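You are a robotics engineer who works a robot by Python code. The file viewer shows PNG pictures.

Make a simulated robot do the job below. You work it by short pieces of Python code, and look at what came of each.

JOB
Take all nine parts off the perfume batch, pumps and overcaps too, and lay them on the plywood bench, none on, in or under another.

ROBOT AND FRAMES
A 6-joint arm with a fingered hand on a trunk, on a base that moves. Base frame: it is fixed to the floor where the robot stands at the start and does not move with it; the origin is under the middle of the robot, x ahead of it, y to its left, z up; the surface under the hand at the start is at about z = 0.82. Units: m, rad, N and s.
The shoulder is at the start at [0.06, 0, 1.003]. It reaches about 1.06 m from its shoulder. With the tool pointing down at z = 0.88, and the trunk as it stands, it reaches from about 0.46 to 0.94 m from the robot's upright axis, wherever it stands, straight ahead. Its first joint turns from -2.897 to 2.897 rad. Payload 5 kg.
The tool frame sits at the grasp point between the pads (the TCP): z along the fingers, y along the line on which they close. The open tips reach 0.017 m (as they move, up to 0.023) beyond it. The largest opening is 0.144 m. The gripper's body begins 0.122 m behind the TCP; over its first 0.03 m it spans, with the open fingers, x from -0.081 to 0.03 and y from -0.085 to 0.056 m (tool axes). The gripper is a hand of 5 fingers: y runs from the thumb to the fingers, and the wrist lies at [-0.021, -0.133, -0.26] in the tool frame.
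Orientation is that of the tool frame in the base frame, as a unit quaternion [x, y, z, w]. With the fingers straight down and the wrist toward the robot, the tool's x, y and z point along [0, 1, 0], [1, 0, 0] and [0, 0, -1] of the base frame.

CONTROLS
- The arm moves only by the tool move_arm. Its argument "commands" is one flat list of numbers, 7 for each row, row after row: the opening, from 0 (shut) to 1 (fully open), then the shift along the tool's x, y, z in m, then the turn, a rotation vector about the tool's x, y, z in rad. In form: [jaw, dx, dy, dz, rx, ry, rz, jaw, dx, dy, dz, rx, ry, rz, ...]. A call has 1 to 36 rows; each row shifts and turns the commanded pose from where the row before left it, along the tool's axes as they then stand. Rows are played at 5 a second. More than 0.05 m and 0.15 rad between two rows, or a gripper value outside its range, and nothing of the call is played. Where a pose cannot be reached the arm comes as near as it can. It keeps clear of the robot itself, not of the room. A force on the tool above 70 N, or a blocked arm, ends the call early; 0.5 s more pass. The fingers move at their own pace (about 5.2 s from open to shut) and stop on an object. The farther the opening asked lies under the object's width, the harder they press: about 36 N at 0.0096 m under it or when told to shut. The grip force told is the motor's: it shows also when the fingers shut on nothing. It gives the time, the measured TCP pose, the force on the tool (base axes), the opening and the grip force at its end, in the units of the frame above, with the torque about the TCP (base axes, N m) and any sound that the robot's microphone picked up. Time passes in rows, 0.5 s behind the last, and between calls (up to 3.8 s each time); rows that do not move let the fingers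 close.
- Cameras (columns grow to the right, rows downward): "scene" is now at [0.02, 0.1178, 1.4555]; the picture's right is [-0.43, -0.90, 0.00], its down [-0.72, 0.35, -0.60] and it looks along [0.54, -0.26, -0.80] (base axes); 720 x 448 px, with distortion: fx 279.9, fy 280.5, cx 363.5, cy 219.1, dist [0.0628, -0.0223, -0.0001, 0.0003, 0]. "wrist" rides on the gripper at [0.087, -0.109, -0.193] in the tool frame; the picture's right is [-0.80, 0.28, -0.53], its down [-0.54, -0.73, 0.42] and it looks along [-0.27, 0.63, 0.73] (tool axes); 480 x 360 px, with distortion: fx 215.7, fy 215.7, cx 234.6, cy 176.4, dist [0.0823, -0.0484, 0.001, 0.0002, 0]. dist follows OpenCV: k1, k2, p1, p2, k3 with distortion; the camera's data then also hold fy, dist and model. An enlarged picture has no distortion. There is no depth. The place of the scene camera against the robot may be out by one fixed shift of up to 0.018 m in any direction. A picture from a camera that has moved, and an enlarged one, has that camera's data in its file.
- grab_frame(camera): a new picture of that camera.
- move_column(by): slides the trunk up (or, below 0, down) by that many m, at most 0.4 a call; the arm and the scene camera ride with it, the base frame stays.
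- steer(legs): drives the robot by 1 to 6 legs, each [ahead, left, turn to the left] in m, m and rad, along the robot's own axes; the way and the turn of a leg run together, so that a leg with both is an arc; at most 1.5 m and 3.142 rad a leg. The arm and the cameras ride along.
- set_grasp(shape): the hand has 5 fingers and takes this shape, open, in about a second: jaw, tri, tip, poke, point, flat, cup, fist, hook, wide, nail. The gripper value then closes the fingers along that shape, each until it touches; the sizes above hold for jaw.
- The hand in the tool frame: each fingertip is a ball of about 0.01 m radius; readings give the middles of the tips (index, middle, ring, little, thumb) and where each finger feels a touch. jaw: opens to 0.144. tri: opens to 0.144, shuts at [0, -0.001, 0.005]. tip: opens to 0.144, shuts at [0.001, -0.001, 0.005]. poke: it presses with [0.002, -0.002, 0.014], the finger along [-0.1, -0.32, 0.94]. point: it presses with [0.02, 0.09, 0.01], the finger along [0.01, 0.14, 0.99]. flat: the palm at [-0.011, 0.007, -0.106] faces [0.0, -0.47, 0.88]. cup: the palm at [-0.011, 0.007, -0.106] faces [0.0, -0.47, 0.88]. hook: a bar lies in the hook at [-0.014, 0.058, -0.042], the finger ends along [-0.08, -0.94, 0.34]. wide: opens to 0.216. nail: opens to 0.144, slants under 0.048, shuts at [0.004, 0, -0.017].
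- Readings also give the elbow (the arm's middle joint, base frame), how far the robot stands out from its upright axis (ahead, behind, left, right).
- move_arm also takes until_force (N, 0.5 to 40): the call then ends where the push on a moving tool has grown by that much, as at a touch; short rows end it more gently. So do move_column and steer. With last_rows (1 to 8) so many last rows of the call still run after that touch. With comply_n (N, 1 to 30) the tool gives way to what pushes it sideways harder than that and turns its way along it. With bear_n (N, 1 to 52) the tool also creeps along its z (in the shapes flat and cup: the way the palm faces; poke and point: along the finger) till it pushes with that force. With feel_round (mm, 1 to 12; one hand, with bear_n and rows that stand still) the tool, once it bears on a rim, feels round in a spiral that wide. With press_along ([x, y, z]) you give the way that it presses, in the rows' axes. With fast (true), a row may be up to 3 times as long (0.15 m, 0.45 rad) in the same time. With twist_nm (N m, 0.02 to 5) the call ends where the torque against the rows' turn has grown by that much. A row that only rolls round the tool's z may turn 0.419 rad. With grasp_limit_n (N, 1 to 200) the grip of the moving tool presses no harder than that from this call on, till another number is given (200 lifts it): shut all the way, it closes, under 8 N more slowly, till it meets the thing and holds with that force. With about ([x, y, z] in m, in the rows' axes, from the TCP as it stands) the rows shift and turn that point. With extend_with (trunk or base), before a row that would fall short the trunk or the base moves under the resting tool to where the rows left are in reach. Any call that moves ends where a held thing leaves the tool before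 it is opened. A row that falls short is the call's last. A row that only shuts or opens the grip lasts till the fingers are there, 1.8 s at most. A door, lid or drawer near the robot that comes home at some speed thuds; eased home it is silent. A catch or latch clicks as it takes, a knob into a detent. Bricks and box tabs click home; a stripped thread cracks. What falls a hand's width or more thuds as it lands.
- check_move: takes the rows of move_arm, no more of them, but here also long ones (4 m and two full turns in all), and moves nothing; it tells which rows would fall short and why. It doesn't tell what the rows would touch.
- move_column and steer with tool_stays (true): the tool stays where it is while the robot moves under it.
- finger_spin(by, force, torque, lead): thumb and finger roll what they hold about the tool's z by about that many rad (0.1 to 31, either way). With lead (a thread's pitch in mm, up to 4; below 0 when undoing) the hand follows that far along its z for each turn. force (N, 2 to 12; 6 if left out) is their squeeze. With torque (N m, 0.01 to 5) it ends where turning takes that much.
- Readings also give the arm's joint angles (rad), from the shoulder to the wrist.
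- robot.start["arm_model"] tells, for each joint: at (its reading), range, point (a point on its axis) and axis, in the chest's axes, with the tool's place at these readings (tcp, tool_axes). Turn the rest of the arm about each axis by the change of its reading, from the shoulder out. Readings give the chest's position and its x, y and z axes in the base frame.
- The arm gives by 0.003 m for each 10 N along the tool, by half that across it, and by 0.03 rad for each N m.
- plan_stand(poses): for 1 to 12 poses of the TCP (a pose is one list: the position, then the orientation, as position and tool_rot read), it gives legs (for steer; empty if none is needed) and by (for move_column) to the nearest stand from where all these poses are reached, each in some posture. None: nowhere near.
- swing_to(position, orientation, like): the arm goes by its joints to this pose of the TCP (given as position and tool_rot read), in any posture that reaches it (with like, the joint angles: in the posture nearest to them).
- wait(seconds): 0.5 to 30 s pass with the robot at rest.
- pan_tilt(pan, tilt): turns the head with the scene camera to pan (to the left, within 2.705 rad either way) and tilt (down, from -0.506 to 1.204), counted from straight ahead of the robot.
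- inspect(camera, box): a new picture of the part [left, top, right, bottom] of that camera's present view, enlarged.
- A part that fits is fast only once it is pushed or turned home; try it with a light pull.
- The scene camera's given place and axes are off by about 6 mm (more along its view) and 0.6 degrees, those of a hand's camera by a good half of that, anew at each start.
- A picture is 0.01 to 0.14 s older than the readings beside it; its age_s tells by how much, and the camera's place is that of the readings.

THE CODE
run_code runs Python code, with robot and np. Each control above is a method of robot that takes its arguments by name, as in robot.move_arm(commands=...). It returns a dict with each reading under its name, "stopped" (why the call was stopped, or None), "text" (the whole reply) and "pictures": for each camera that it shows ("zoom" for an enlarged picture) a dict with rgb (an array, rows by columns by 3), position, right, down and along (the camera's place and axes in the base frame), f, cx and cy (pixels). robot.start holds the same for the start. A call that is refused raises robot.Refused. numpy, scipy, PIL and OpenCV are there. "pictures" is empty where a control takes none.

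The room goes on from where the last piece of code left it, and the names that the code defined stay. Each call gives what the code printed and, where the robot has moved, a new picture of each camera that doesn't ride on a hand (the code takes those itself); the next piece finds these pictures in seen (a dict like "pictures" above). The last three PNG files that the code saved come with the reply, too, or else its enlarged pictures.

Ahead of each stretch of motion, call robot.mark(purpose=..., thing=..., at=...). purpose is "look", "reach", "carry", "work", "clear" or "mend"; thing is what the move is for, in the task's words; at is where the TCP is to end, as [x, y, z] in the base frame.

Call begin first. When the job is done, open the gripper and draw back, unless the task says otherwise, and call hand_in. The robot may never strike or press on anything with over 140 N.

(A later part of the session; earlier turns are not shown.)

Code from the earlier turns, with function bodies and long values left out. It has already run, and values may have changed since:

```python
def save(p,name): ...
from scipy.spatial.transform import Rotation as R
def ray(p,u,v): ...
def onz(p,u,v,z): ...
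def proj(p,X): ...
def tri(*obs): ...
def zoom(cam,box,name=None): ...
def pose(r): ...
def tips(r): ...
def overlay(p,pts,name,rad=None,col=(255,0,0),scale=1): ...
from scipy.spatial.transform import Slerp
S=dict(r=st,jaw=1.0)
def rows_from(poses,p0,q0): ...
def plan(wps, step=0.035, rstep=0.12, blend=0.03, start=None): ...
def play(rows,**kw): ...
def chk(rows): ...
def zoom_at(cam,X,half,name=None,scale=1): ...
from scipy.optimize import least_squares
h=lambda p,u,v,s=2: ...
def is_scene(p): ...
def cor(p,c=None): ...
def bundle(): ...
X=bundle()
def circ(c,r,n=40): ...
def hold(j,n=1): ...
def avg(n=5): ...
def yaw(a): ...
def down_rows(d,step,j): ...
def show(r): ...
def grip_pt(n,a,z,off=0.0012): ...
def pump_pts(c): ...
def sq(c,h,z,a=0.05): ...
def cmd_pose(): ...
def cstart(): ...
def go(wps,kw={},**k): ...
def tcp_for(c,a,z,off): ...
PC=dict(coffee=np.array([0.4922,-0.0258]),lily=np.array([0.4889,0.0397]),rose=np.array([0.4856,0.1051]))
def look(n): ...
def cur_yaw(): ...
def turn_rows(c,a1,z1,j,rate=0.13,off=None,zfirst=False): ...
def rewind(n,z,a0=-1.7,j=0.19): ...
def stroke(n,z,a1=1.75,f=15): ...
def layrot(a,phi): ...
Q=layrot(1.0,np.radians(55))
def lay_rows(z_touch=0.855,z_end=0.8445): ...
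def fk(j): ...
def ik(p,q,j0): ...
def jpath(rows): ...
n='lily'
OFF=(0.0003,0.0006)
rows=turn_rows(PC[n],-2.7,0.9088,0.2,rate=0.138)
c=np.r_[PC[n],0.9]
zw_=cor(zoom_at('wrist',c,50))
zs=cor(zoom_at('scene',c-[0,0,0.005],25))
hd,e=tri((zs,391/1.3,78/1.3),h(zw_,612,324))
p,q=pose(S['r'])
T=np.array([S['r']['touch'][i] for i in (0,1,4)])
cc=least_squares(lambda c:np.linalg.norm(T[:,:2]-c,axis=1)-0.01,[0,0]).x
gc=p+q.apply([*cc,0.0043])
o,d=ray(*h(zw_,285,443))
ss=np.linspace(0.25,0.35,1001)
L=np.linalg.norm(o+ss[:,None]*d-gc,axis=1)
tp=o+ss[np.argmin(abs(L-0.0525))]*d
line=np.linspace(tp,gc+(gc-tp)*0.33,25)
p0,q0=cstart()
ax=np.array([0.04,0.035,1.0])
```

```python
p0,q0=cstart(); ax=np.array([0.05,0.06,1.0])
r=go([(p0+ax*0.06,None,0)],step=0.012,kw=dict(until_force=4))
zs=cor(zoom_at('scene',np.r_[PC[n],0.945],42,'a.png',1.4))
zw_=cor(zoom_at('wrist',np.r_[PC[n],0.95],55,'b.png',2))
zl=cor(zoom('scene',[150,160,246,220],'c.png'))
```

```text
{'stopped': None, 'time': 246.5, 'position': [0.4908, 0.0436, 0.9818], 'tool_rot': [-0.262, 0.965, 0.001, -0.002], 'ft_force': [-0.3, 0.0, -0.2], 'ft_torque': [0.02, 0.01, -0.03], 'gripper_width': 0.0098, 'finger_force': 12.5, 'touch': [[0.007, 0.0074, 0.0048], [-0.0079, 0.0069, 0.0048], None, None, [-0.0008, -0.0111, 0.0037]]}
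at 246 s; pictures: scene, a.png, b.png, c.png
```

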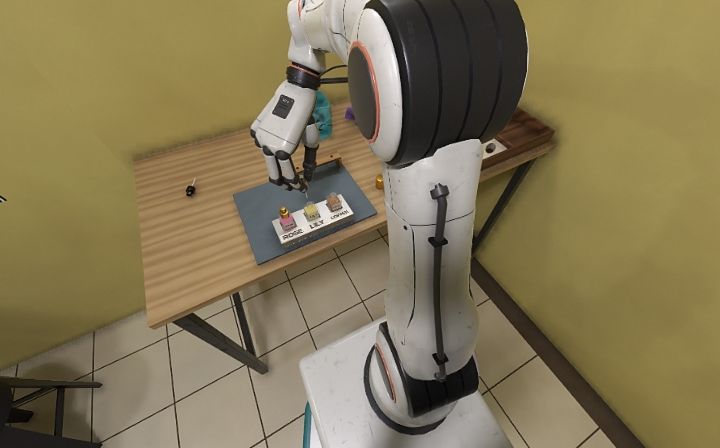

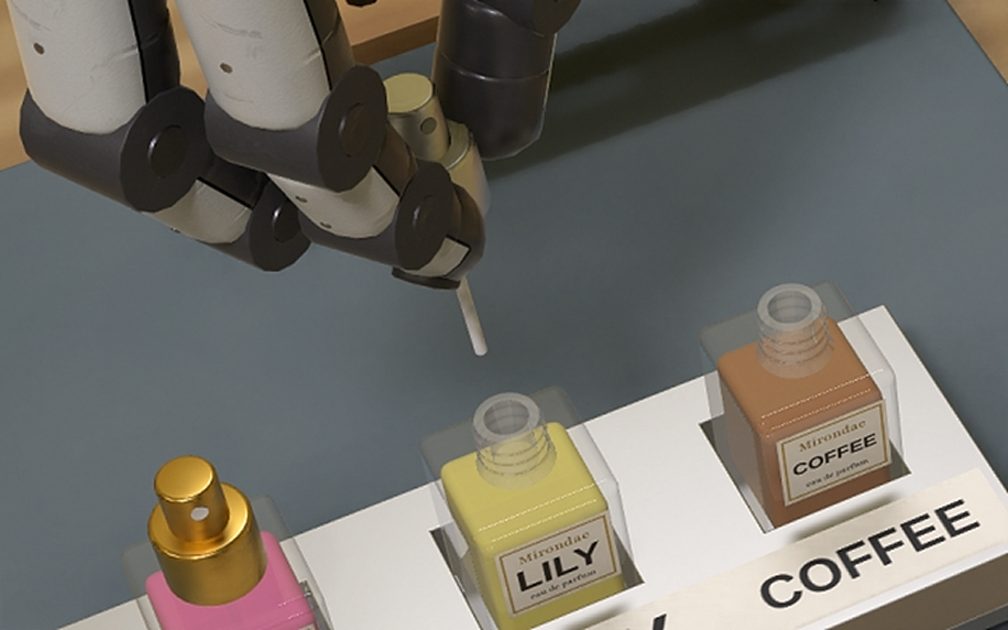

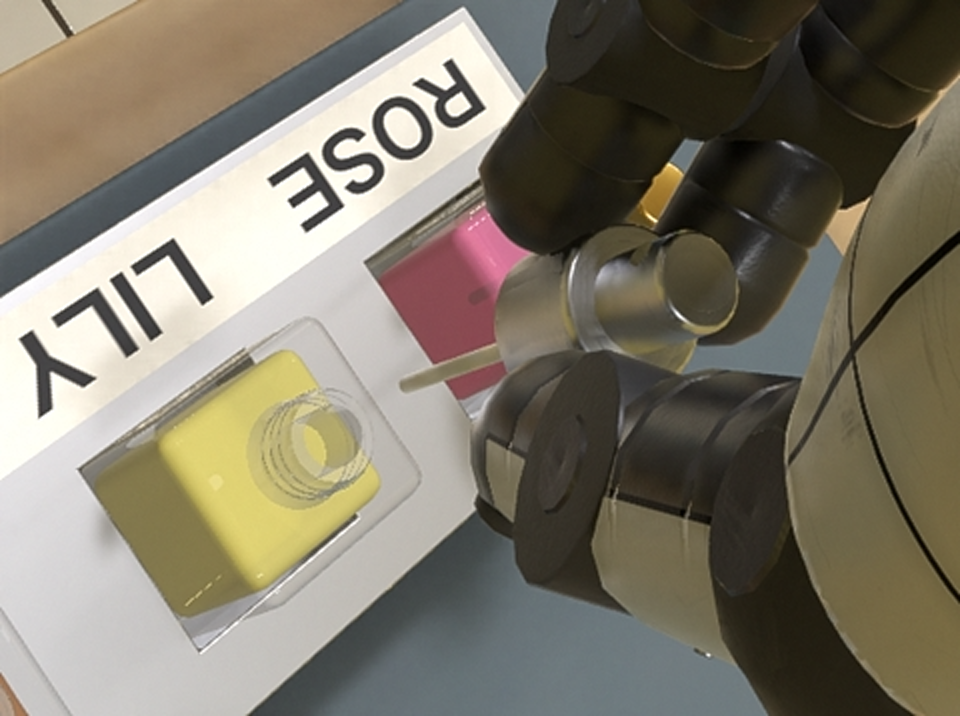

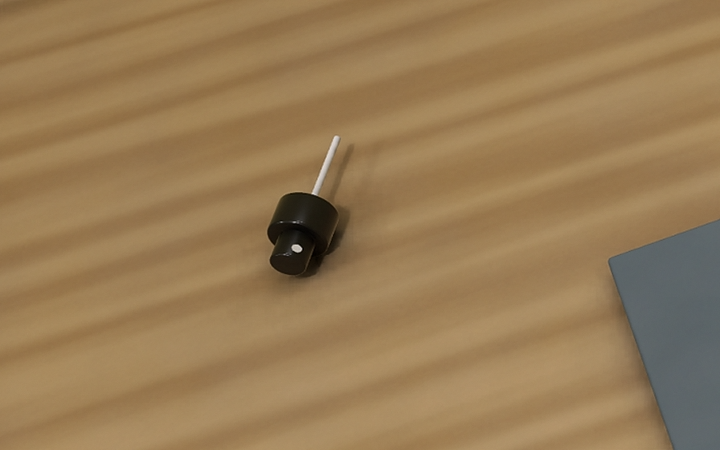

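```python
print('coffee pump',onz(zl,289,262,0.829),onz(zl,337,138,0.829))
tp,e=tri((zs,481/1.4,352/1.4),h(zw_,404,385)); p,q=pose(S['r']); tl=q.inv().apply(tp-p); print(tl,e)
t=np.array([0.67,0.32,0.846]); zt_=0.8205-Q.apply(tl)[2]; print(zt_)
rows=plan([([0.535,0.11,1.015],yaw(1.75),0),([0.62,0.27,0.99],layrot(1.25,0.5),0),(t+[0,0,0.06],Q,0),(np.r_[t[:2],zt_+0.009],Q,0)],step=0.03,rstep=0.11,start=cstart()); chk(rows); print(np.abs(np.diff(jpath(rows),axis=0)).max(0))
r=play(rows)
if not r['stopped']:
    r=play(lay_rows(zt_,0.8452),until_force=3.5,grasp_limit_n=4)
zw_=zoom_at('wrist',pose(r)[0],70,'b.png',2)
```

```text
coffee pump [0.7282 0.3317 0.829 ] [0.7913 0.3076 0.829 ]
[0.0032 0.0003 0.0581] [np.float64(0.0012425918159542383), np.float64(0.001242591815954276)]
0.8564410996874946
would fall short: row 13 (row 13: the arm can't take that pose from this posture; short by 0.017 m and 0.087 rad; another posture of the arm reaches the last pose; with extend_with the robot looks for a place from which the rows are in reach)
fingertips at the last pose, as now bent (base frame): [[0.675, 0.332, 0.854], [0.688, 0.325, 0.873], [0.62, 0.345, 0.949], [0.623, 0.342, 0.967], [0.663, 0.303, 0.864]]
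[0.0797 0.0928 0.     0.0589 1.0855 0.2062 1.0789]
{'stopped': None, 'time': 249.9, 'position': [0.6422, 0.2914, 0.9537], 'tool_rot': [0.197, 0.917, -0.077, 0.337], 'ft_force': [-0.8, 0.5, 0.4], 'ft_torque': [0.0, 0.01, 0.01], 'gripper_width': 0.0091, 'finger_force': 12.7, 'touch': [[0.0068, 0.0067, 0.0054], [-0.0084, 0.0069, 0.0054], None, None, [-0.0013, -0.0101, 0.0026]]}
{'stopped': None, 'time': 257.5, 'position': [0.64, 0.293, 0.8846], 'tool_rot': [0.197, 0.917, -0.078, 0.337], 'ft_force': [-0.1, -0.7, 0.0], 'ft_torque': [-0.02, 0.01, -0.01], 'gripper_width': 0.0114, 'finger_force': 5.0, 'touch': [[0.0059, 0.0069, 0.0048], [-0.0078, 0.0059, 0.0052], None, None, [0.0004, -0.0109, 0.004]]}
{'stopped': "stopped in row 14: the force on the tool changed by as much as was asked; the commanded pose now lies on the row's line, as far along as the tool got", 'time': 260.9, 'position': [0.6379, 0.2914, 0.8592], 'tool_rot': [0.197, 0.917, -0.078, 0.337], 'ft_force': [0.1, -0.3, 0.8], 'ft_torque': [-0.03, -0.01, -0.04], 'gripper_width': 0.0107, 'finger_force': 3.9, 'touch': [[0.0073, 0.0065, 0.0052], [-0.0078, 0.0058, 0.0058], None, None, [-0.0018, -0.0113, 0.0039]]}
at 261 s; pictures: scene, b.png
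```

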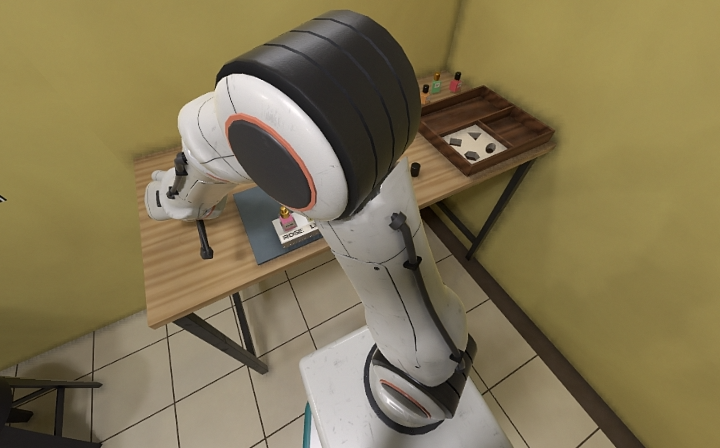

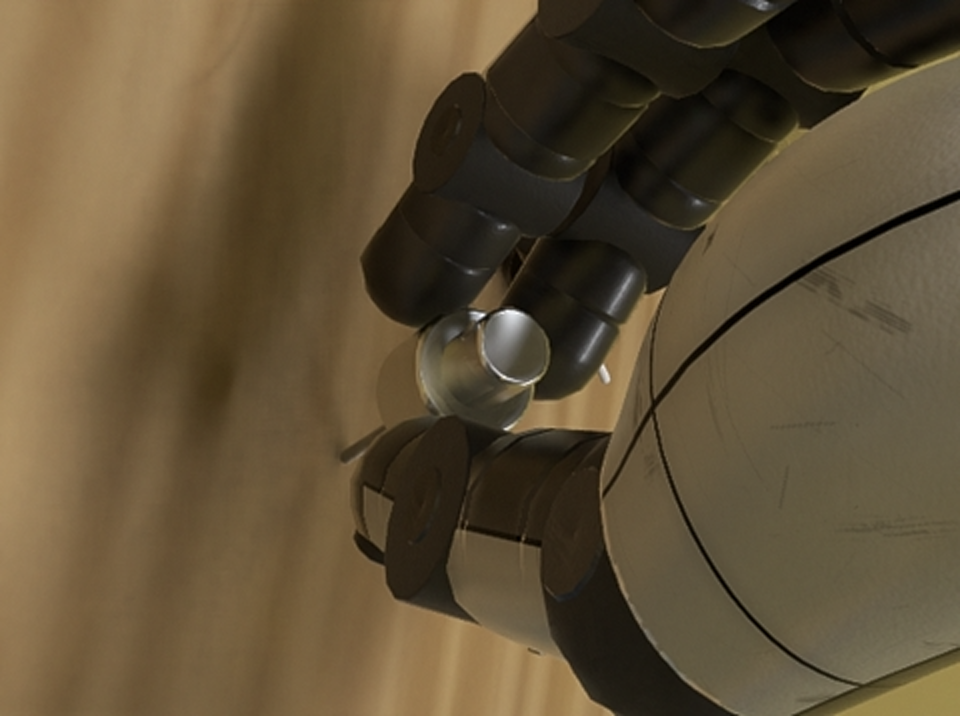

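```python
print(S['r']['joint angles'])
p0,q0=cstart(); yv=q0.apply([0,1,0]); a_=np.arctan2(yv[1],yv[0]); phi=np.arccos(-q0.apply([0,0,1])[2]); print(p0,a_,np.degrees(phi),yv)
tip_=onz(*h(cor(zw_),343,460),0.8205); print(tip_,q0.inv().apply(tip_-pose(S['r'])[0]))
d=tip_-p0; L=np.linalg.norm(d); d[2]=0; d/=np.linalg.norm(d)
def arc(a1,phi1,z1,n=10):
    sl=Slerp([0,1],R.concatenate([q0,layrot(a1,phi1)])); ps=[]
    for k in np.linspace(0,1,n+1)[1:]:
        z=p0[2]+(z1-p0[2])*k; hh=z-tip_[2]
        ps.append((np.r_[(tip_-d*np.sqrt(L*L-hh*hh))[:2],z],sl(k),0))
    print(ps[-1][0],ps[-1][0]+ps[-1][1].apply([0.087,-0.109,-0.193]))
    return rows_from(ps,p0,q0)
for a1 in (a_,1.0):
    rows=arc(a1,np.radians(55),0.8458); chk(rows); print(jpath(rows).round(2)[:,4:])
```

```text
[-0.548, 0.267, 0.0, 2.08, -2.473, 0.169, 1.504]
[0.6402 0.2915 0.8589] 1.1437758588688667 40.48829821567669 [ 0.4141  0.9102 -0.0103]
[0.6759 0.2734 0.8205] [-0.0069 -0.0003  0.0568]
[0.6319 0.2957 0.8458] [0.3974 0.2827 0.8852]
every row is in reach
fingertips at the last pose, as now bent (base frame): [[0.634, 0.308, 0.833], [0.648, 0.302, 0.854], [0.58, 0.31, 0.926], [0.582, 0.307, 0.945], [0.626, 0.275, 0.845]]
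[[-2.47  0.17  1.5 ]
 [-2.53  0.22  1.53]
 [-2.55  0.26  1.52]
 [-2.57  0.31  1.51]
 [-2.59  0.35  1.5 ]
 [-2.61  0.4   1.49]
 [-2.62  0.44  1.48]
 [-2.64  0.49  1.47]
 [-2.65  0.53  1.45]
 [-2.67  0.58  1.44]
 [-2.68  0.63  1.42]]
[0.6319 0.2957 0.8458] [0.398  0.3164 0.8852]
every row is in reach
fingertips at the last pose, as now bent (base frame): [[0.636, 0.308, 0.833], [0.648, 0.3, 0.854], [0.583, 0.317, 0.926], [0.584, 0.314, 0.945], [0.623, 0.276, 0.845]]
[[-2.47  0.17  1.5 ]
 [-2.45  0.23  1.46]
 [-2.42  0.28  1.41]
 [-2.4   0.33  1.37]
 [-2.39  0.39  1.34]
 [-2.38  0.44  1.31]
 [-2.38  0.5   1.29]
 [-2.38  0.55  1.27]
 [-2.38  0.6   1.25]
 [-2.38  0.66  1.23]
 [-2.38  0.71  1.21]]
at 261 s; pictures: scene
```

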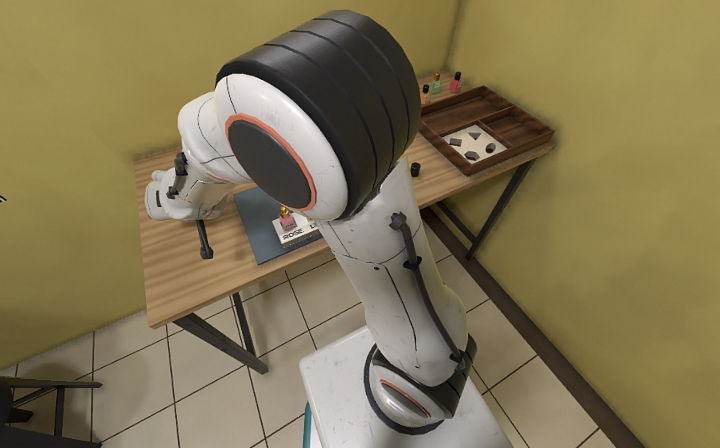

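```python
rows=arc(1.08,np.radians(55),0.8455)
robot.mark(purpose='carry',thing='lily pump',at=[0.632,0.296,0.8455])
r=play(rows,until_force=4)
zw_=zoom_at('wrist',pose(r)[0],70,'b.png',2)
```

```text
[0.6318 0.2958 0.8455] [0.3969 0.2977 0.8849]
{'stopped': None, 'time': 263.3, 'position': [0.6308, 0.2957, 0.8464], 'tool_rot': [0.215, 0.861, -0.115, 0.445], 'ft_force': [0.2, 0.3, 0.9], 'ft_torque': [0.0, -0.02, -0.03], 'gripper_width': 0.0107, 'finger_force': 4.2, 'touch': [[0.0066, 0.0072, 0.005], [-0.0085, 0.0064, 0.006], None, None, [-0.0004, -0.0108, 0.004]]}
at 263 s; pictures: scene, b.png
```

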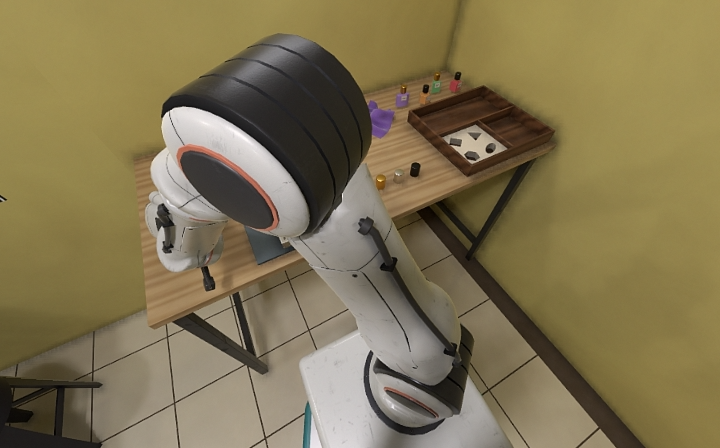

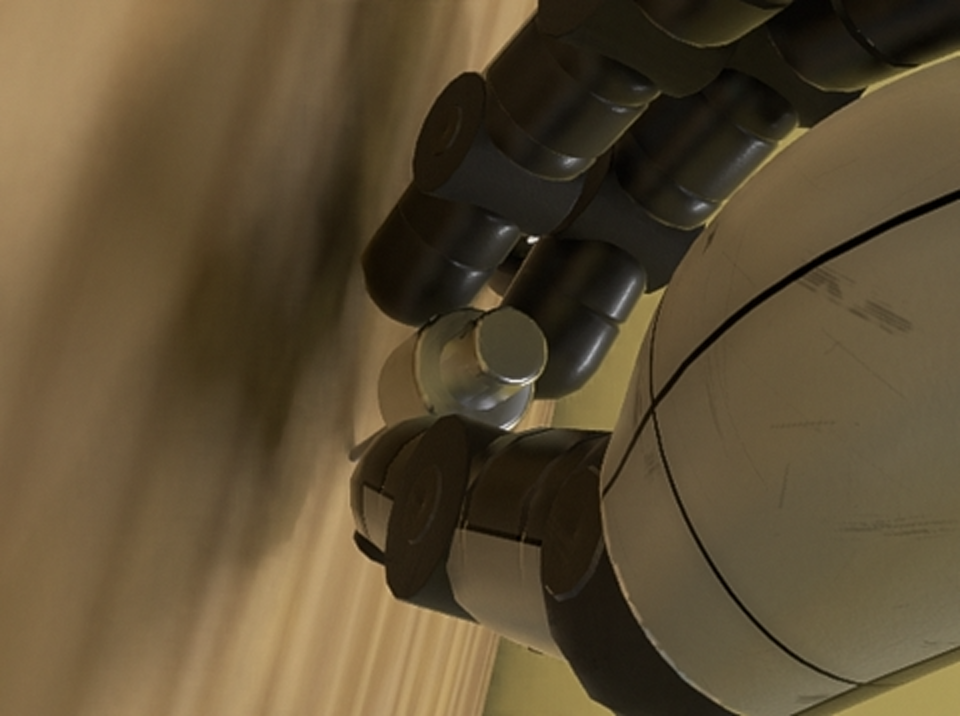

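```python
def let_down(name):
    p,q=pose(S['r'])
    robot.mark(purpose='clear',thing=name,at=(p+[0,0,0.06]).tolist())
    r=play([[j,0,0,0,0,0,0] if i==0 else [j,*q.inv().apply([0,0,0.0001]),0,0,0] for i,j in enumerate((0.095,0.12,0.145,0.17,0.195,0.22,0.245))])
    zoom_at('wrist',pose(r)[0],70,'a.png',2)
let_down('lily pump')
n='rose'; A0=-2.35
p,q=pose(S['r']); g=tcp_for(PC[n],A0,0.9062,OFF)
rows=plan([(p+[0,0,0.055],layrot(0.85,np.radians(52)),0.24),([0.61,0.27,0.965],layrot(-0.1,0.45),0.24),([0.55,0.19,0.98],yaw(-1.25),0.24),(g+[0,0,0.06],yaw(A0),0.24),(g+[0,0,0.035],yaw(A0),0.24)],step=0.03,rstep=0.135,start=cstart())
print(len(rows)); chk(rows); J=jpath(rows); print(np.abs(np.diff(J,axis=0)).max(0),J[:,5].min())
```

```text
{'stopped': None, 'time': 266.3, 'position': [0.6308, 0.2955, 0.8464], 'tool_rot': [0.215, 0.862, -0.115, 0.445], 'ft_force': [0.1, 1.0, 0.7], 'ft_torque': [0.03, -0.02, 0.01], 'gripper_width': 0.0324, 'finger_force': 0.1}
29
every row is in reach
fingertips at the last pose, as now bent (base frame): [[0.477, 0.077, 0.934], [0.457, 0.094, 0.934], [0.468, 0.136, 1.018], [0.457, 0.15, 1.028], [0.507, 0.126, 0.935]]
[0.0372 0.0209 0.     0.0755 0.3204 0.0902 0.2455] 0.6439033374322578
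at 266 s; pictures: scene, a.png
```

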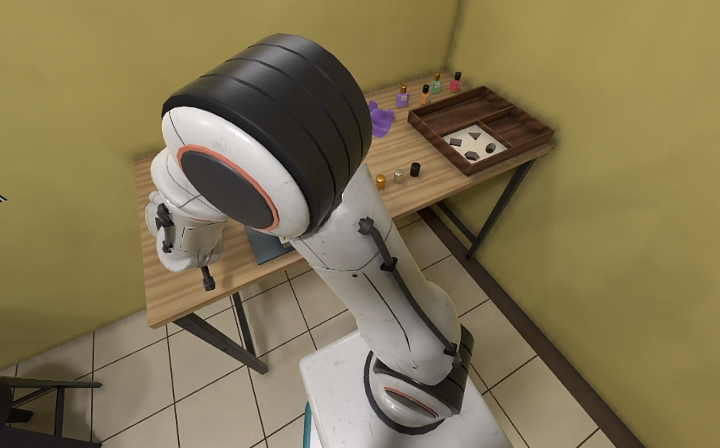

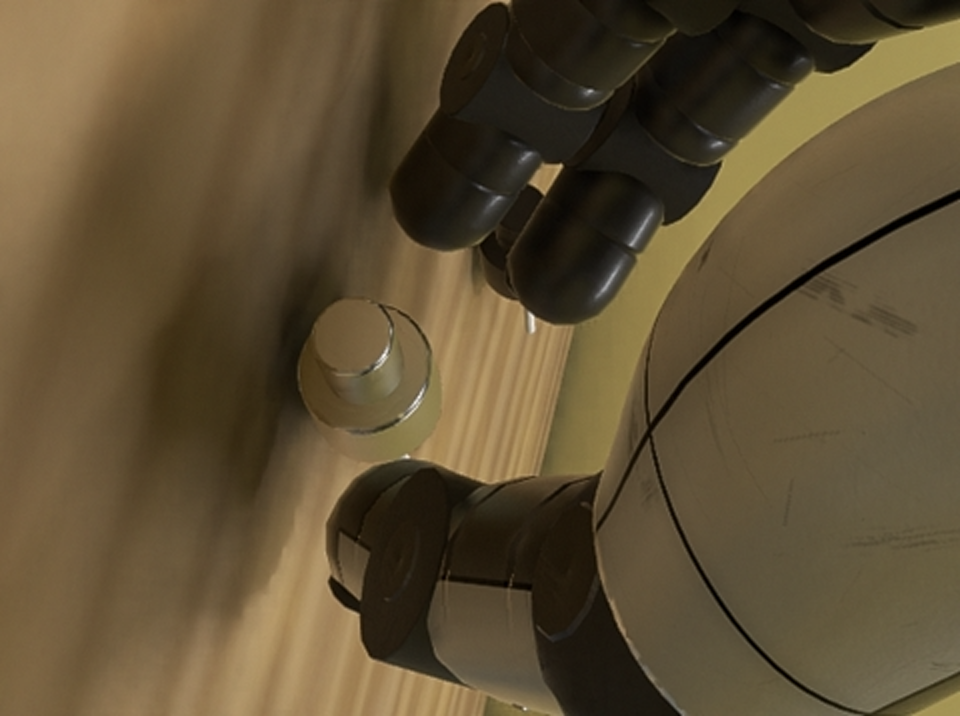

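```python
def ok(rows):
    return all('every row is in reach' in robot.check_move(commands=[float(x) for row in rows[:36] for x in row])['text'] for _ in [0])
robot.mark(purpose='reach',thing='rose pump',at=g.tolist())
r=play(rows)
assert np.linalg.norm(pose(r)[0]-g-[0,0,0.035])<0.005
r=go([(g,yaw(A0),0.2)],step=0.012)
z=zoom_at('wrist',np.r_[PC[n],0.9],50); overlay(cor(z),np.vstack([pump_pts(PC[n]),tips(r)]),'a.png',scale=2)
print(g); rows=turn_rows(PC[n],2.22,0.908,0,rate=0.135); print(len(rows)); chk(rows); print(jpath(rows)[-1])
```

```text
{'stopped': None, 'time': 272.7, 'position': [0.4849, 0.1058, 0.9399], 'tool_rot': [0.925, -0.381, 0.001, -0.003], 'ft_force': [-0.5, -0.1, 0.0], 'ft_torque': [0.02, 0.02, 0.0], 'gripper_width': 0.0325, 'finger_force': 0.1}
{'stopped': None, 'time': 273.9, 'position': [0.4868, 0.1067, 0.9061], 'tool_rot': [0.926, -0.378, 0.0, -0.001], 'ft_force': [0.2, 0.1, -0.1], 'ft_torque': [0.02, 0.01, 0.0], 'gripper_width': 0.0274, 'finger_force': 0.0}
[0.4858 0.1057 0.9062]
35
every row is in reach
fingertips at the last pose, as now bent (base frame): [[0.46, 0.117, 0.903], [0.481, 0.132, 0.903], [0.52, 0.118, 0.987], [0.534, 0.126, 0.997], [0.502, 0.084, 0.904]]
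[-0.0227  0.3071 -0.      1.7557 -0.0589  1.8186 -2.9161]
at 274 s; pictures: scene, a.png
```

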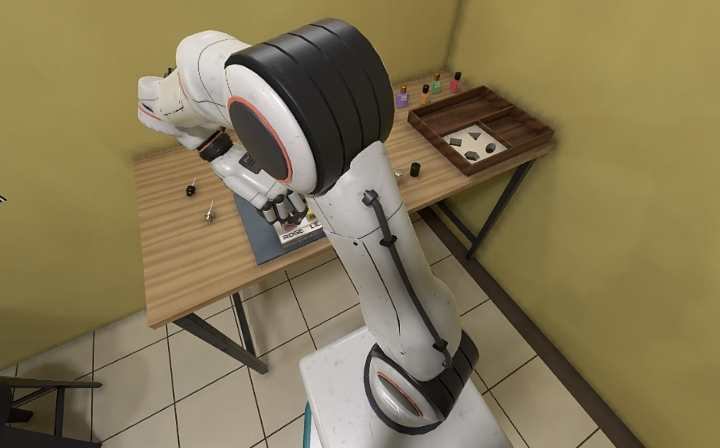

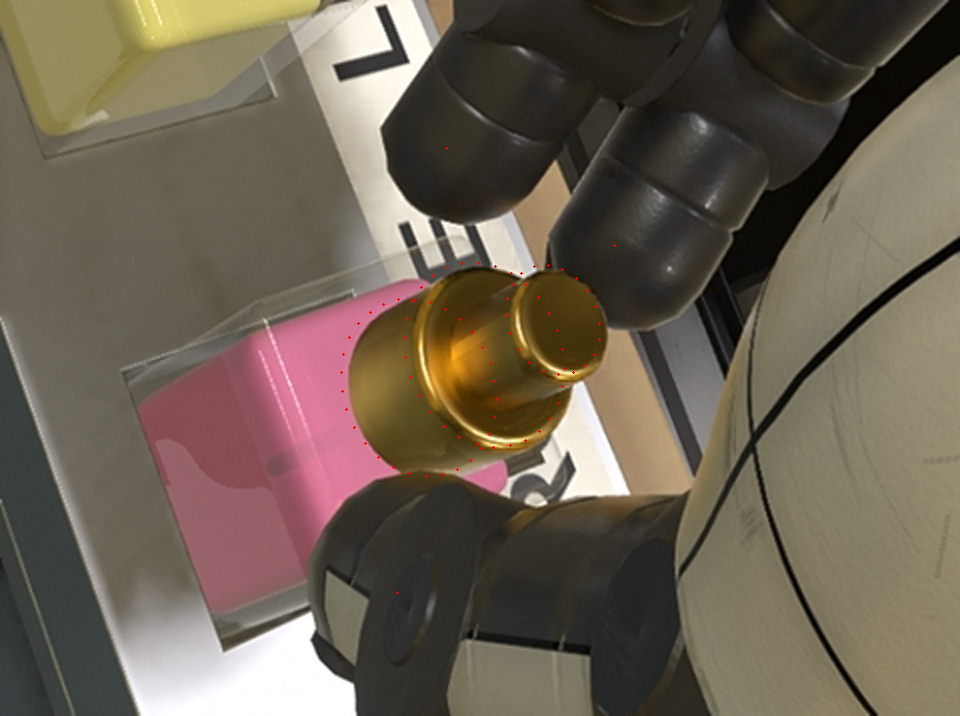

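```python
A1=2.2
def stroke(n,z,a1,f):
    robot.mark(purpose='work',thing=n+' pump',at=tcp_for(PC[n],a1,z,OFF).tolist())
    r=play(hold(0,1),grasp_limit_n=f)
    t=r.get('touch'); assert t and t[0] and t[1] and t[4]
    rows=turn_rows(PC[n],a1,z,0,rate=0.135); assert ok(rows)
    return play(rows,twist_nm=0.4)
def rewind(n,z,a0,j=0.2):
    robot.mark(purpose='work',thing=n+' pump',at=tcp_for(PC[n],a0,z,OFF).tolist())
    play(hold(j,1)); rows=turn_rows(PC[n],a0,z,j,rate=0.135); assert ok(rows)
    return play(rows)
r=stroke(n,0.9078,A1,20)
look(n)
```

```text
{'stopped': None, 'time': 275.4, 'position': [0.4861, 0.1065, 0.9058], 'tool_rot': [0.926, -0.378, 0.001, -0.002], 'ft_force': [0.9, 1.0, 0.6], 'mean force': [0.42, 0.2, 0.5], 'ft_torque': [0.03, -0.08, 0.0], 'gripper_width': 0.0051, 'finger_force': 15.2, 'touch': [[0.0078, 0.0097, 0.0067], [-0.0075, 0.0064, 0.0051], None, None, [0.0001, -0.011, 0.0071]]}
{'stopped': None, 'time': 285.4, 'position': [0.4859, 0.104, 0.9084], 'tool_rot': [-0.311, 0.95, 0.003, 0.0], 'ft_force': [1.2, -2.9, 3.8], 'ft_torque': [-0.03, -0.04, -0.06], 'gripper_width': 0.0, 'finger_force': 20.3, 'touch': [[0.0073, 0.0101, 0.0052], [-0.0098, 0.003, -0.0035], None, None, [0.0053, -0.0004, 0.0022]]}
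at 286 s; pictures: scene, a.png, b.png
```

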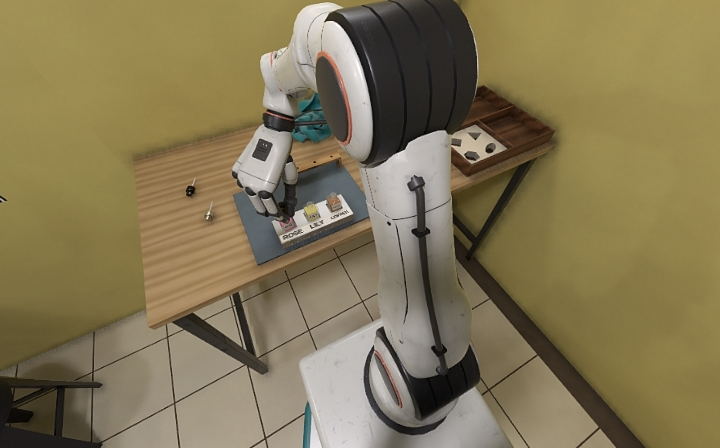

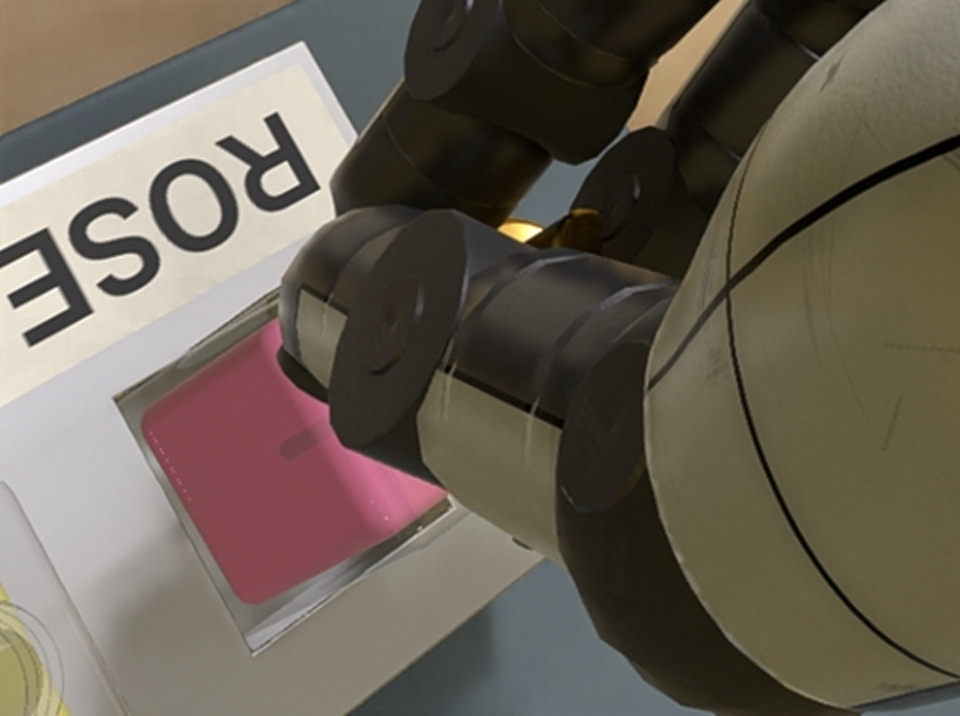

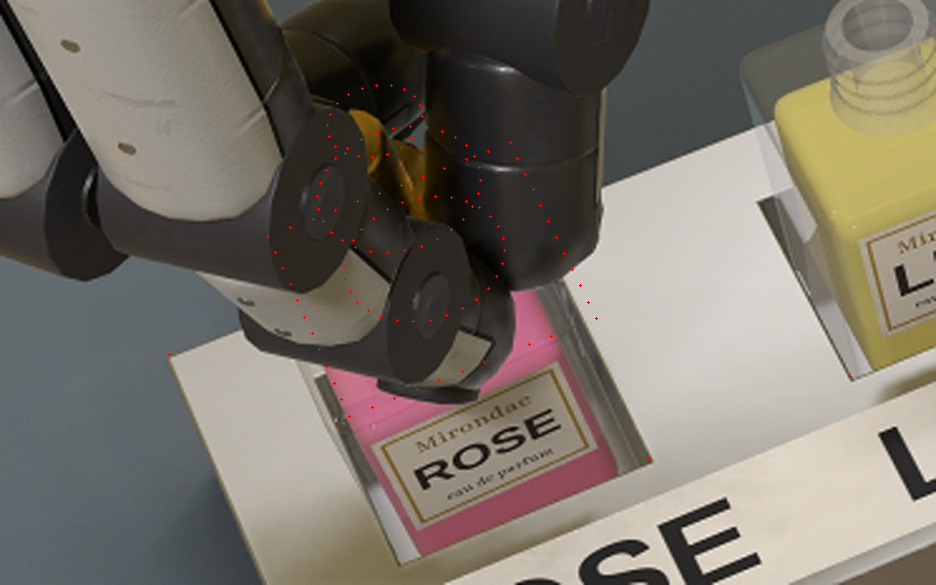

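```python
print(S['r']['text']); print(cstart()[0])
z=zoom_at('scene',np.r_[PC[n],0.89],36,'a.png',1.4)
```

```text
time: 285.4
position: [0.4859, 0.104, 0.9084]
tool_rot: [-0.311, 0.95, 0.003, 0.0]
ft_force: [1.2, -2.9, 3.8]
ft_torque: [-0.03, -0.04, -0.06]
gripper_width: 0.0
finger_force: 20.3
shape: tri
fingertips: [[0.0127, 0.013, 0.0069], [-0.0137, -0.0089, -0.0051], [-0.0353, -0.0054, -0.0931], [-0.0519, -0.0086, -0.1004], [0.0125, -0.0039, 0.0021]]
touch: [[0.0073, 0.0101, 0.0052], [-0.0098, 0.003, -0.0035], -, -, [0.0053, -0.0004, 0.0022]]
joint angles: [-0.014, 0.297, 0.0, 1.768, -0.049, 1.812, -2.909]
elbow: [0.2009, 0.0024, 1.3275]
joints allow a turn about the tool's z of: [1.745, 0.0]
trunk travel left (down, up): [-0.412, 0.178]
robot x, y, heading: [0.0031, 0.0016, -0.002]
stands out: [0.651, 0.319, 0.319, 0.319]
chest position: [0.0016, 0.001, 1.0023]
chest axes: [[1.0, -0.0001, -0.0009], [0.0001, 1.0, -0.0004], [0.0009, 0.0004, 1.0]]
head pan, tilt: [-0.449, 0.927]
[0.4853 0.1043 0.9059]
at 287 s; pictures: scene, a.png
```

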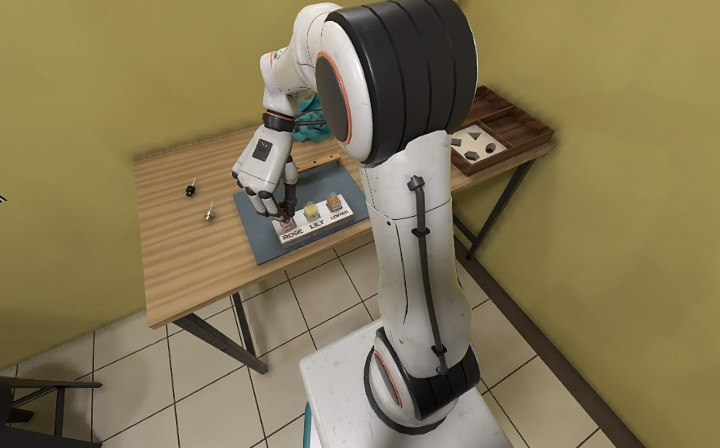

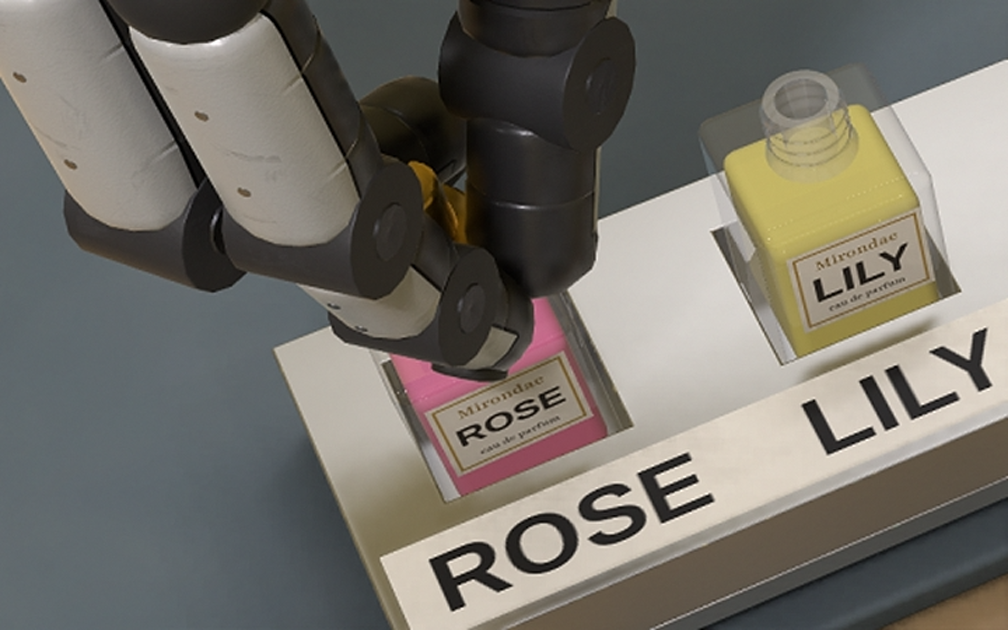

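```python
robot.mark(purpose='mend',thing='rose pump',at=[0.486,0.105,0.911])
r=play([[j,-0.0001,0,-0.0009,0,0,0] for j in (0.05,0.1,0.15,0.2,0.22)]); print(r['fingertips'])
look(n)
```

```text
{'stopped': None, 'time': 295.2, 'position': [0.4876, 0.1024, 0.9194], 'tool_rot': [-0.31, 0.951, 0.002, 0.0], 'ft_force': [6.5, -6.8, 19.9], 'ft_torque': [0.17, 0.14, -0.05], 'gripper_width': 0.0272, 'finger_force': 0.0, 'touch': [[0.0074, 0.0198, 0.0072], [-0.0069, 0.0122, 0.0051], None, None, None]}
[[0.011, 0.0224, 0.0049], [-0.0128, 0.012, 0.0006], [-0.0347, -0.0105, -0.0789], [-0.0516, -0.0131, -0.0881], [-0.0001, -0.0277, 0.0039]]
at 295 s; pictures: scene, a.png, b.png
```

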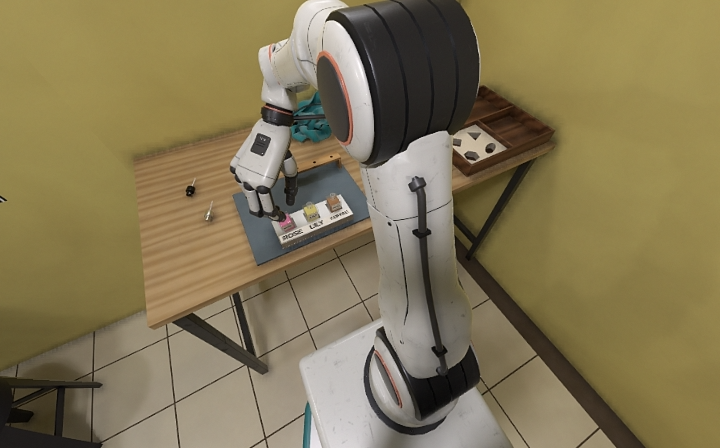

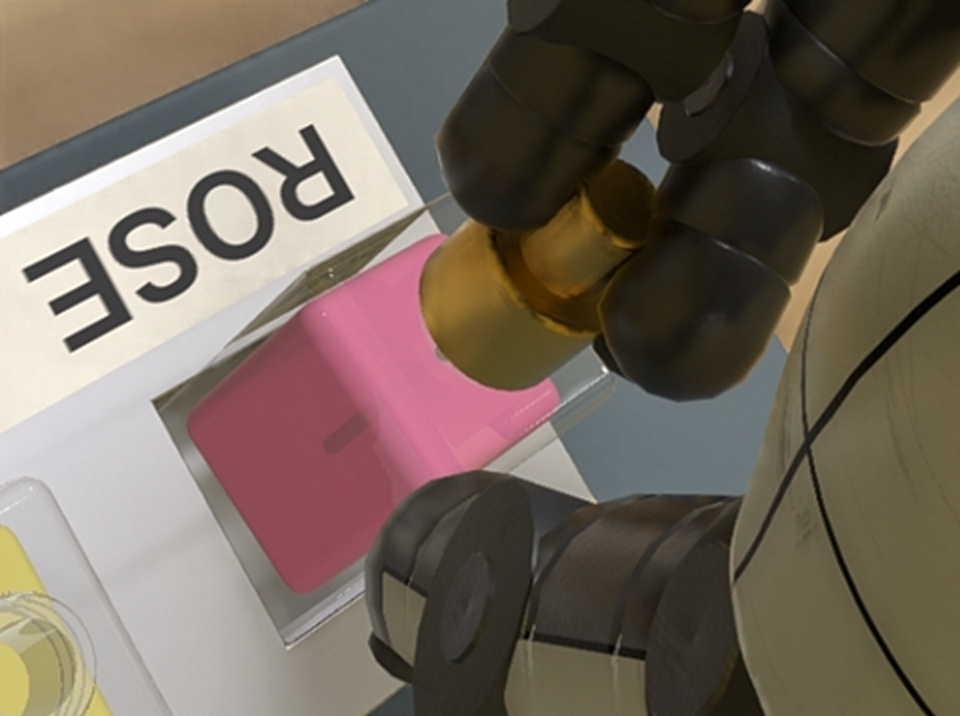

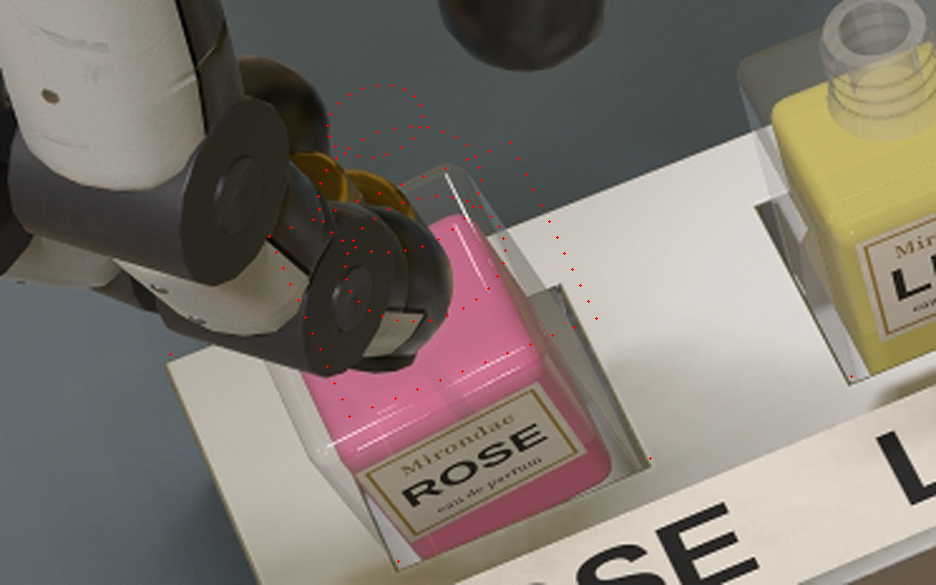

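```python
print(cstart()[0])
robot.mark(purpose='mend',thing='rose bottle',at=[0.494,0.093,0.936])
r=go([([0.4935,0.094,0.9235],None,0.22),([0.494,0.093,0.936],None,0.22)],step=0.004,blend=0.004); print(r['fingertips'])
look(n)
```

```text
[0.4853 0.1051 0.9111]
{'stopped': None, 'time': 297.7, 'position': [0.4942, 0.0914, 0.9371], 'tool_rot': [-0.31, 0.951, -0.001, -0.001], 'ft_force': [-0.1, 0.4, -1.1], 'ft_torque': [-0.01, 0.02, 0.02], 'gripper_width': 0.0314, 'finger_force': 0.0}
[[0.012, 0.0249, 0.0053], [-0.0117, 0.027, 0.0052], [-0.0347, -0.0105, -0.0789], [-0.0516, -0.0131, -0.0881], [-0.0008, -0.027, 0.0039]]
at 298 s; pictures: scene, a.png, b.png
```

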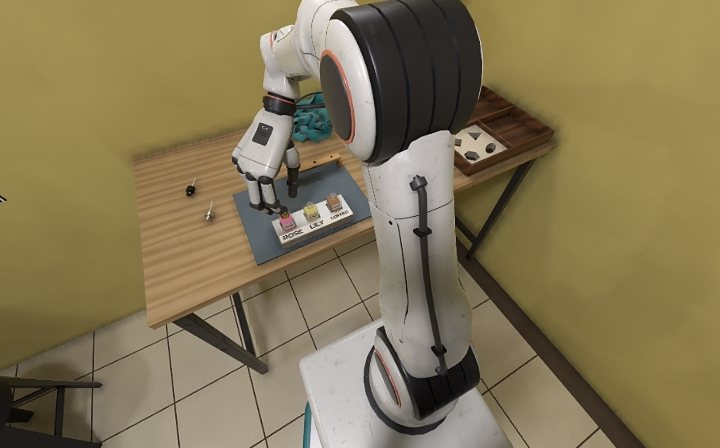

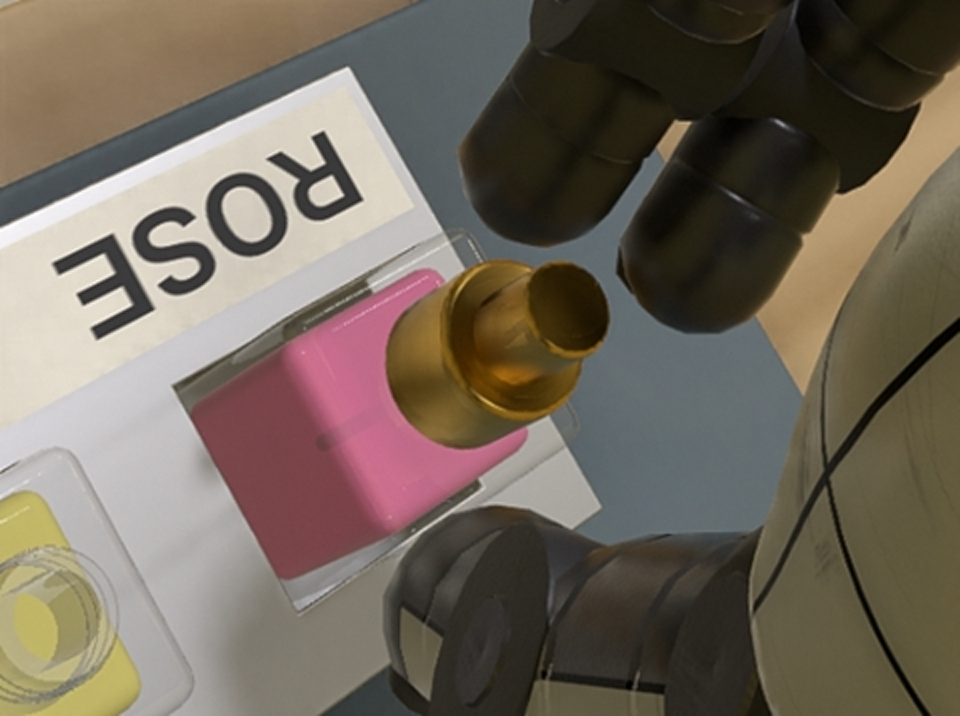

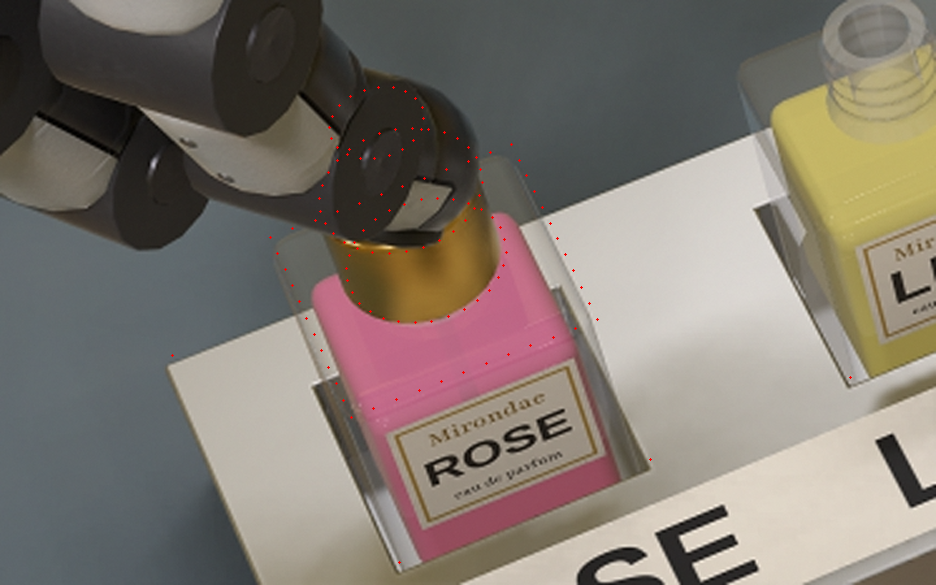

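```python
c=np.r_[PC[n],0.9]
zw_=cor(zoom_at('wrist',c,50)); zs=cor(zoom_at('scene',c-[0,0,0.005],25))
print('pocket',onz(zs,400/1.3,572/1.3,0.8524)-X['pRFL'],onz(zs,651/1.3,468/1.3,0.8524)-X['pRFR'],onz(zs,850/1.3,387/1.3,0.8524)-X['pLFL'])
for z_ in (0.917,0.9185): print(onz(*h(zw_,568,308),z_))
z=zoom_at('wrist',np.r_[PC[n],0.91],16,'a.png',2)
PCn=np.array([0.4843,0.1056])
overlay(zs,np.vstack([pump_pts(PCn),sq(PCn,0.017,0.884)]),'b.png',scale=1.3); overlay(zw_,np.vstack([pump_pts(PCn),sq(PCn,0.017,0.884)]),'c.png',scale=2)
```

```text
pocket [-0.0017  0.0003 -0.    ] [-0.0015  0.0003 -0.0001] [-0.0016  0.0005 -0.    ]
[0.4858 0.1099 0.917 ]
[0.4858 0.1088 0.9185]
at 298 s; pictures: a.png, b.png, c.png
```

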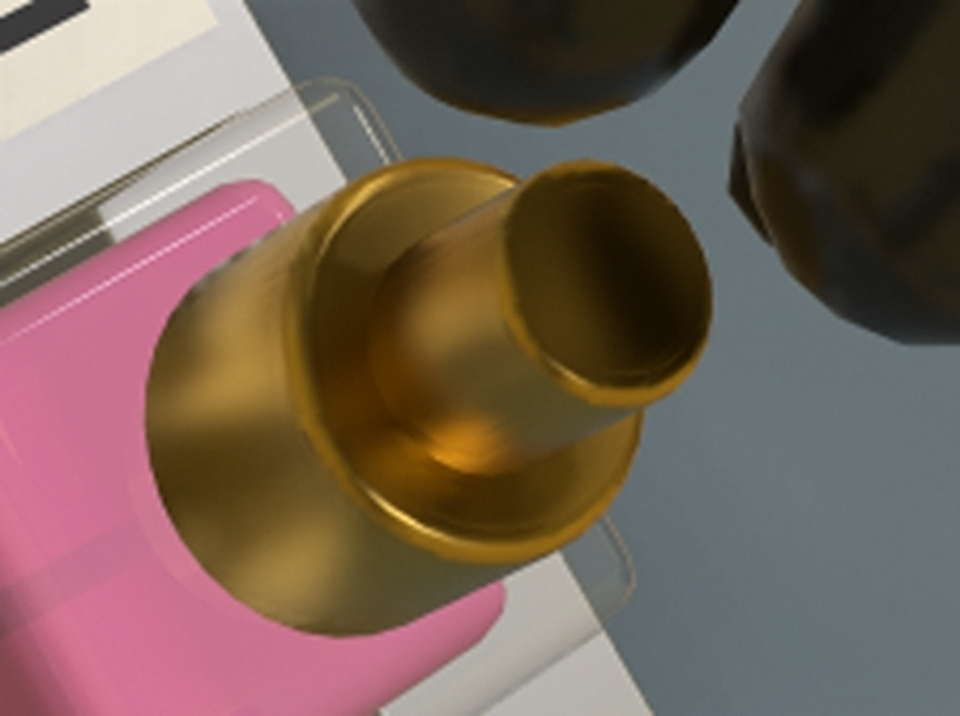

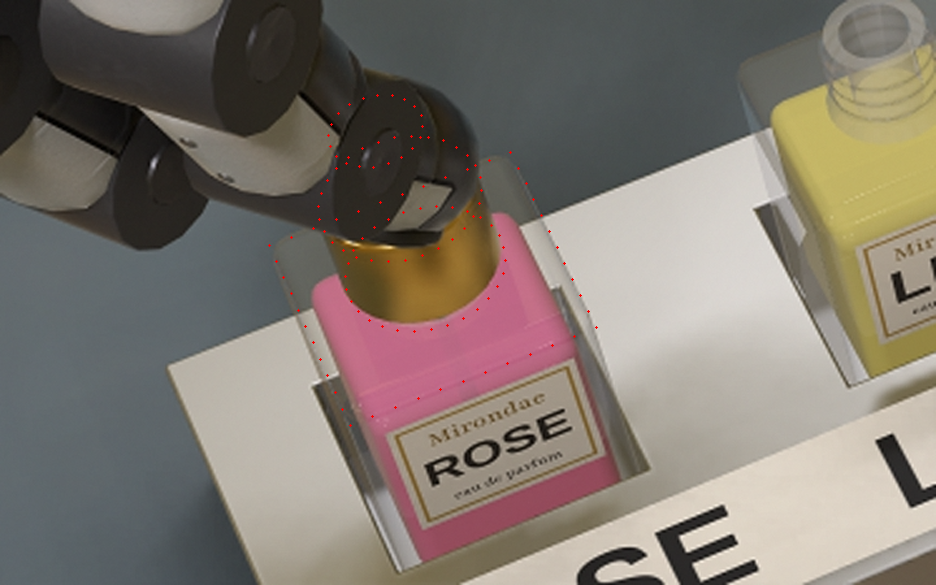

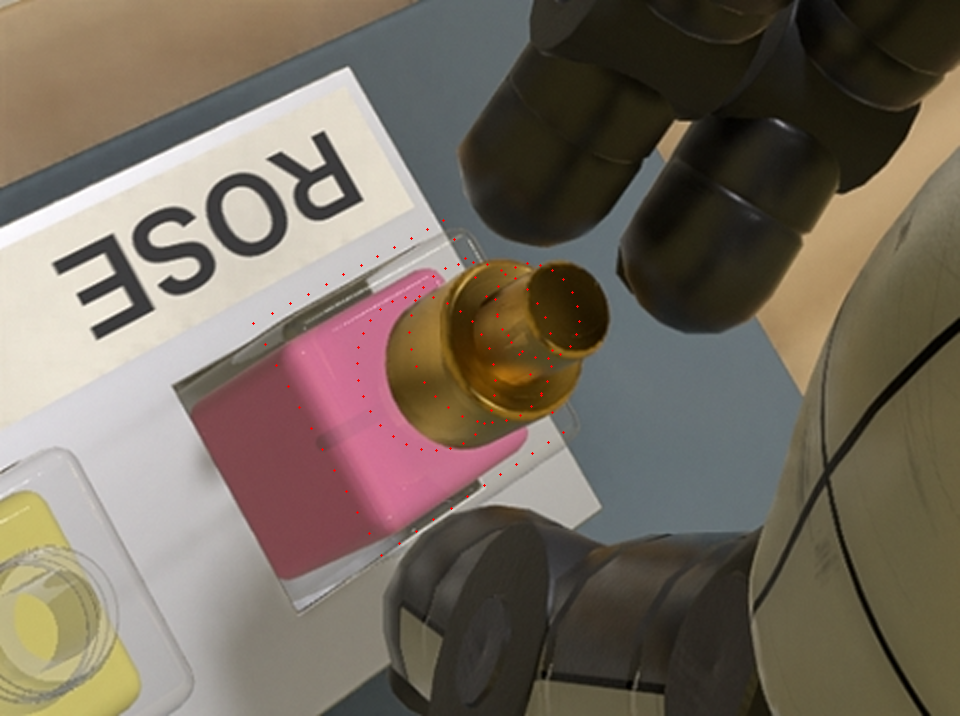

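```python
PC[n]=np.array([0.4845,0.1059])
robot.mark(purpose='reach',thing='rose pump',at=tcp_for(PC[n],A0,0.9078,OFF).tolist())
rows=turn_rows(PC[n],A0,0.9078,0.22,rate=0.135); assert ok(rows)
r=play(rows)
z=zoom_at('wrist',np.r_[PC[n],0.9],50); overlay(cor(z),np.vstack([pump_pts(PC[n])+[0,0,0.0016],tips(r)]),'a.png',scale=2)
p,q=pose(r); print(q.inv().apply(np.r_[PC[n],0.9]-p))
```

```text
{'stopped': None, 'time': 305.1, 'position': [0.4863, 0.1082, 0.9076], 'tool_rot': [0.925, -0.38, 0.001, 0.0], 'ft_force': [-0.1, 0.4, 0.1], 'ft_torque': [0.01, -0.04, 0.0], 'gripper_width': 0.0303, 'finger_force': 0.0}
[0.0003 0.0029 0.0076]
at 305 s; pictures: scene, a.png
```

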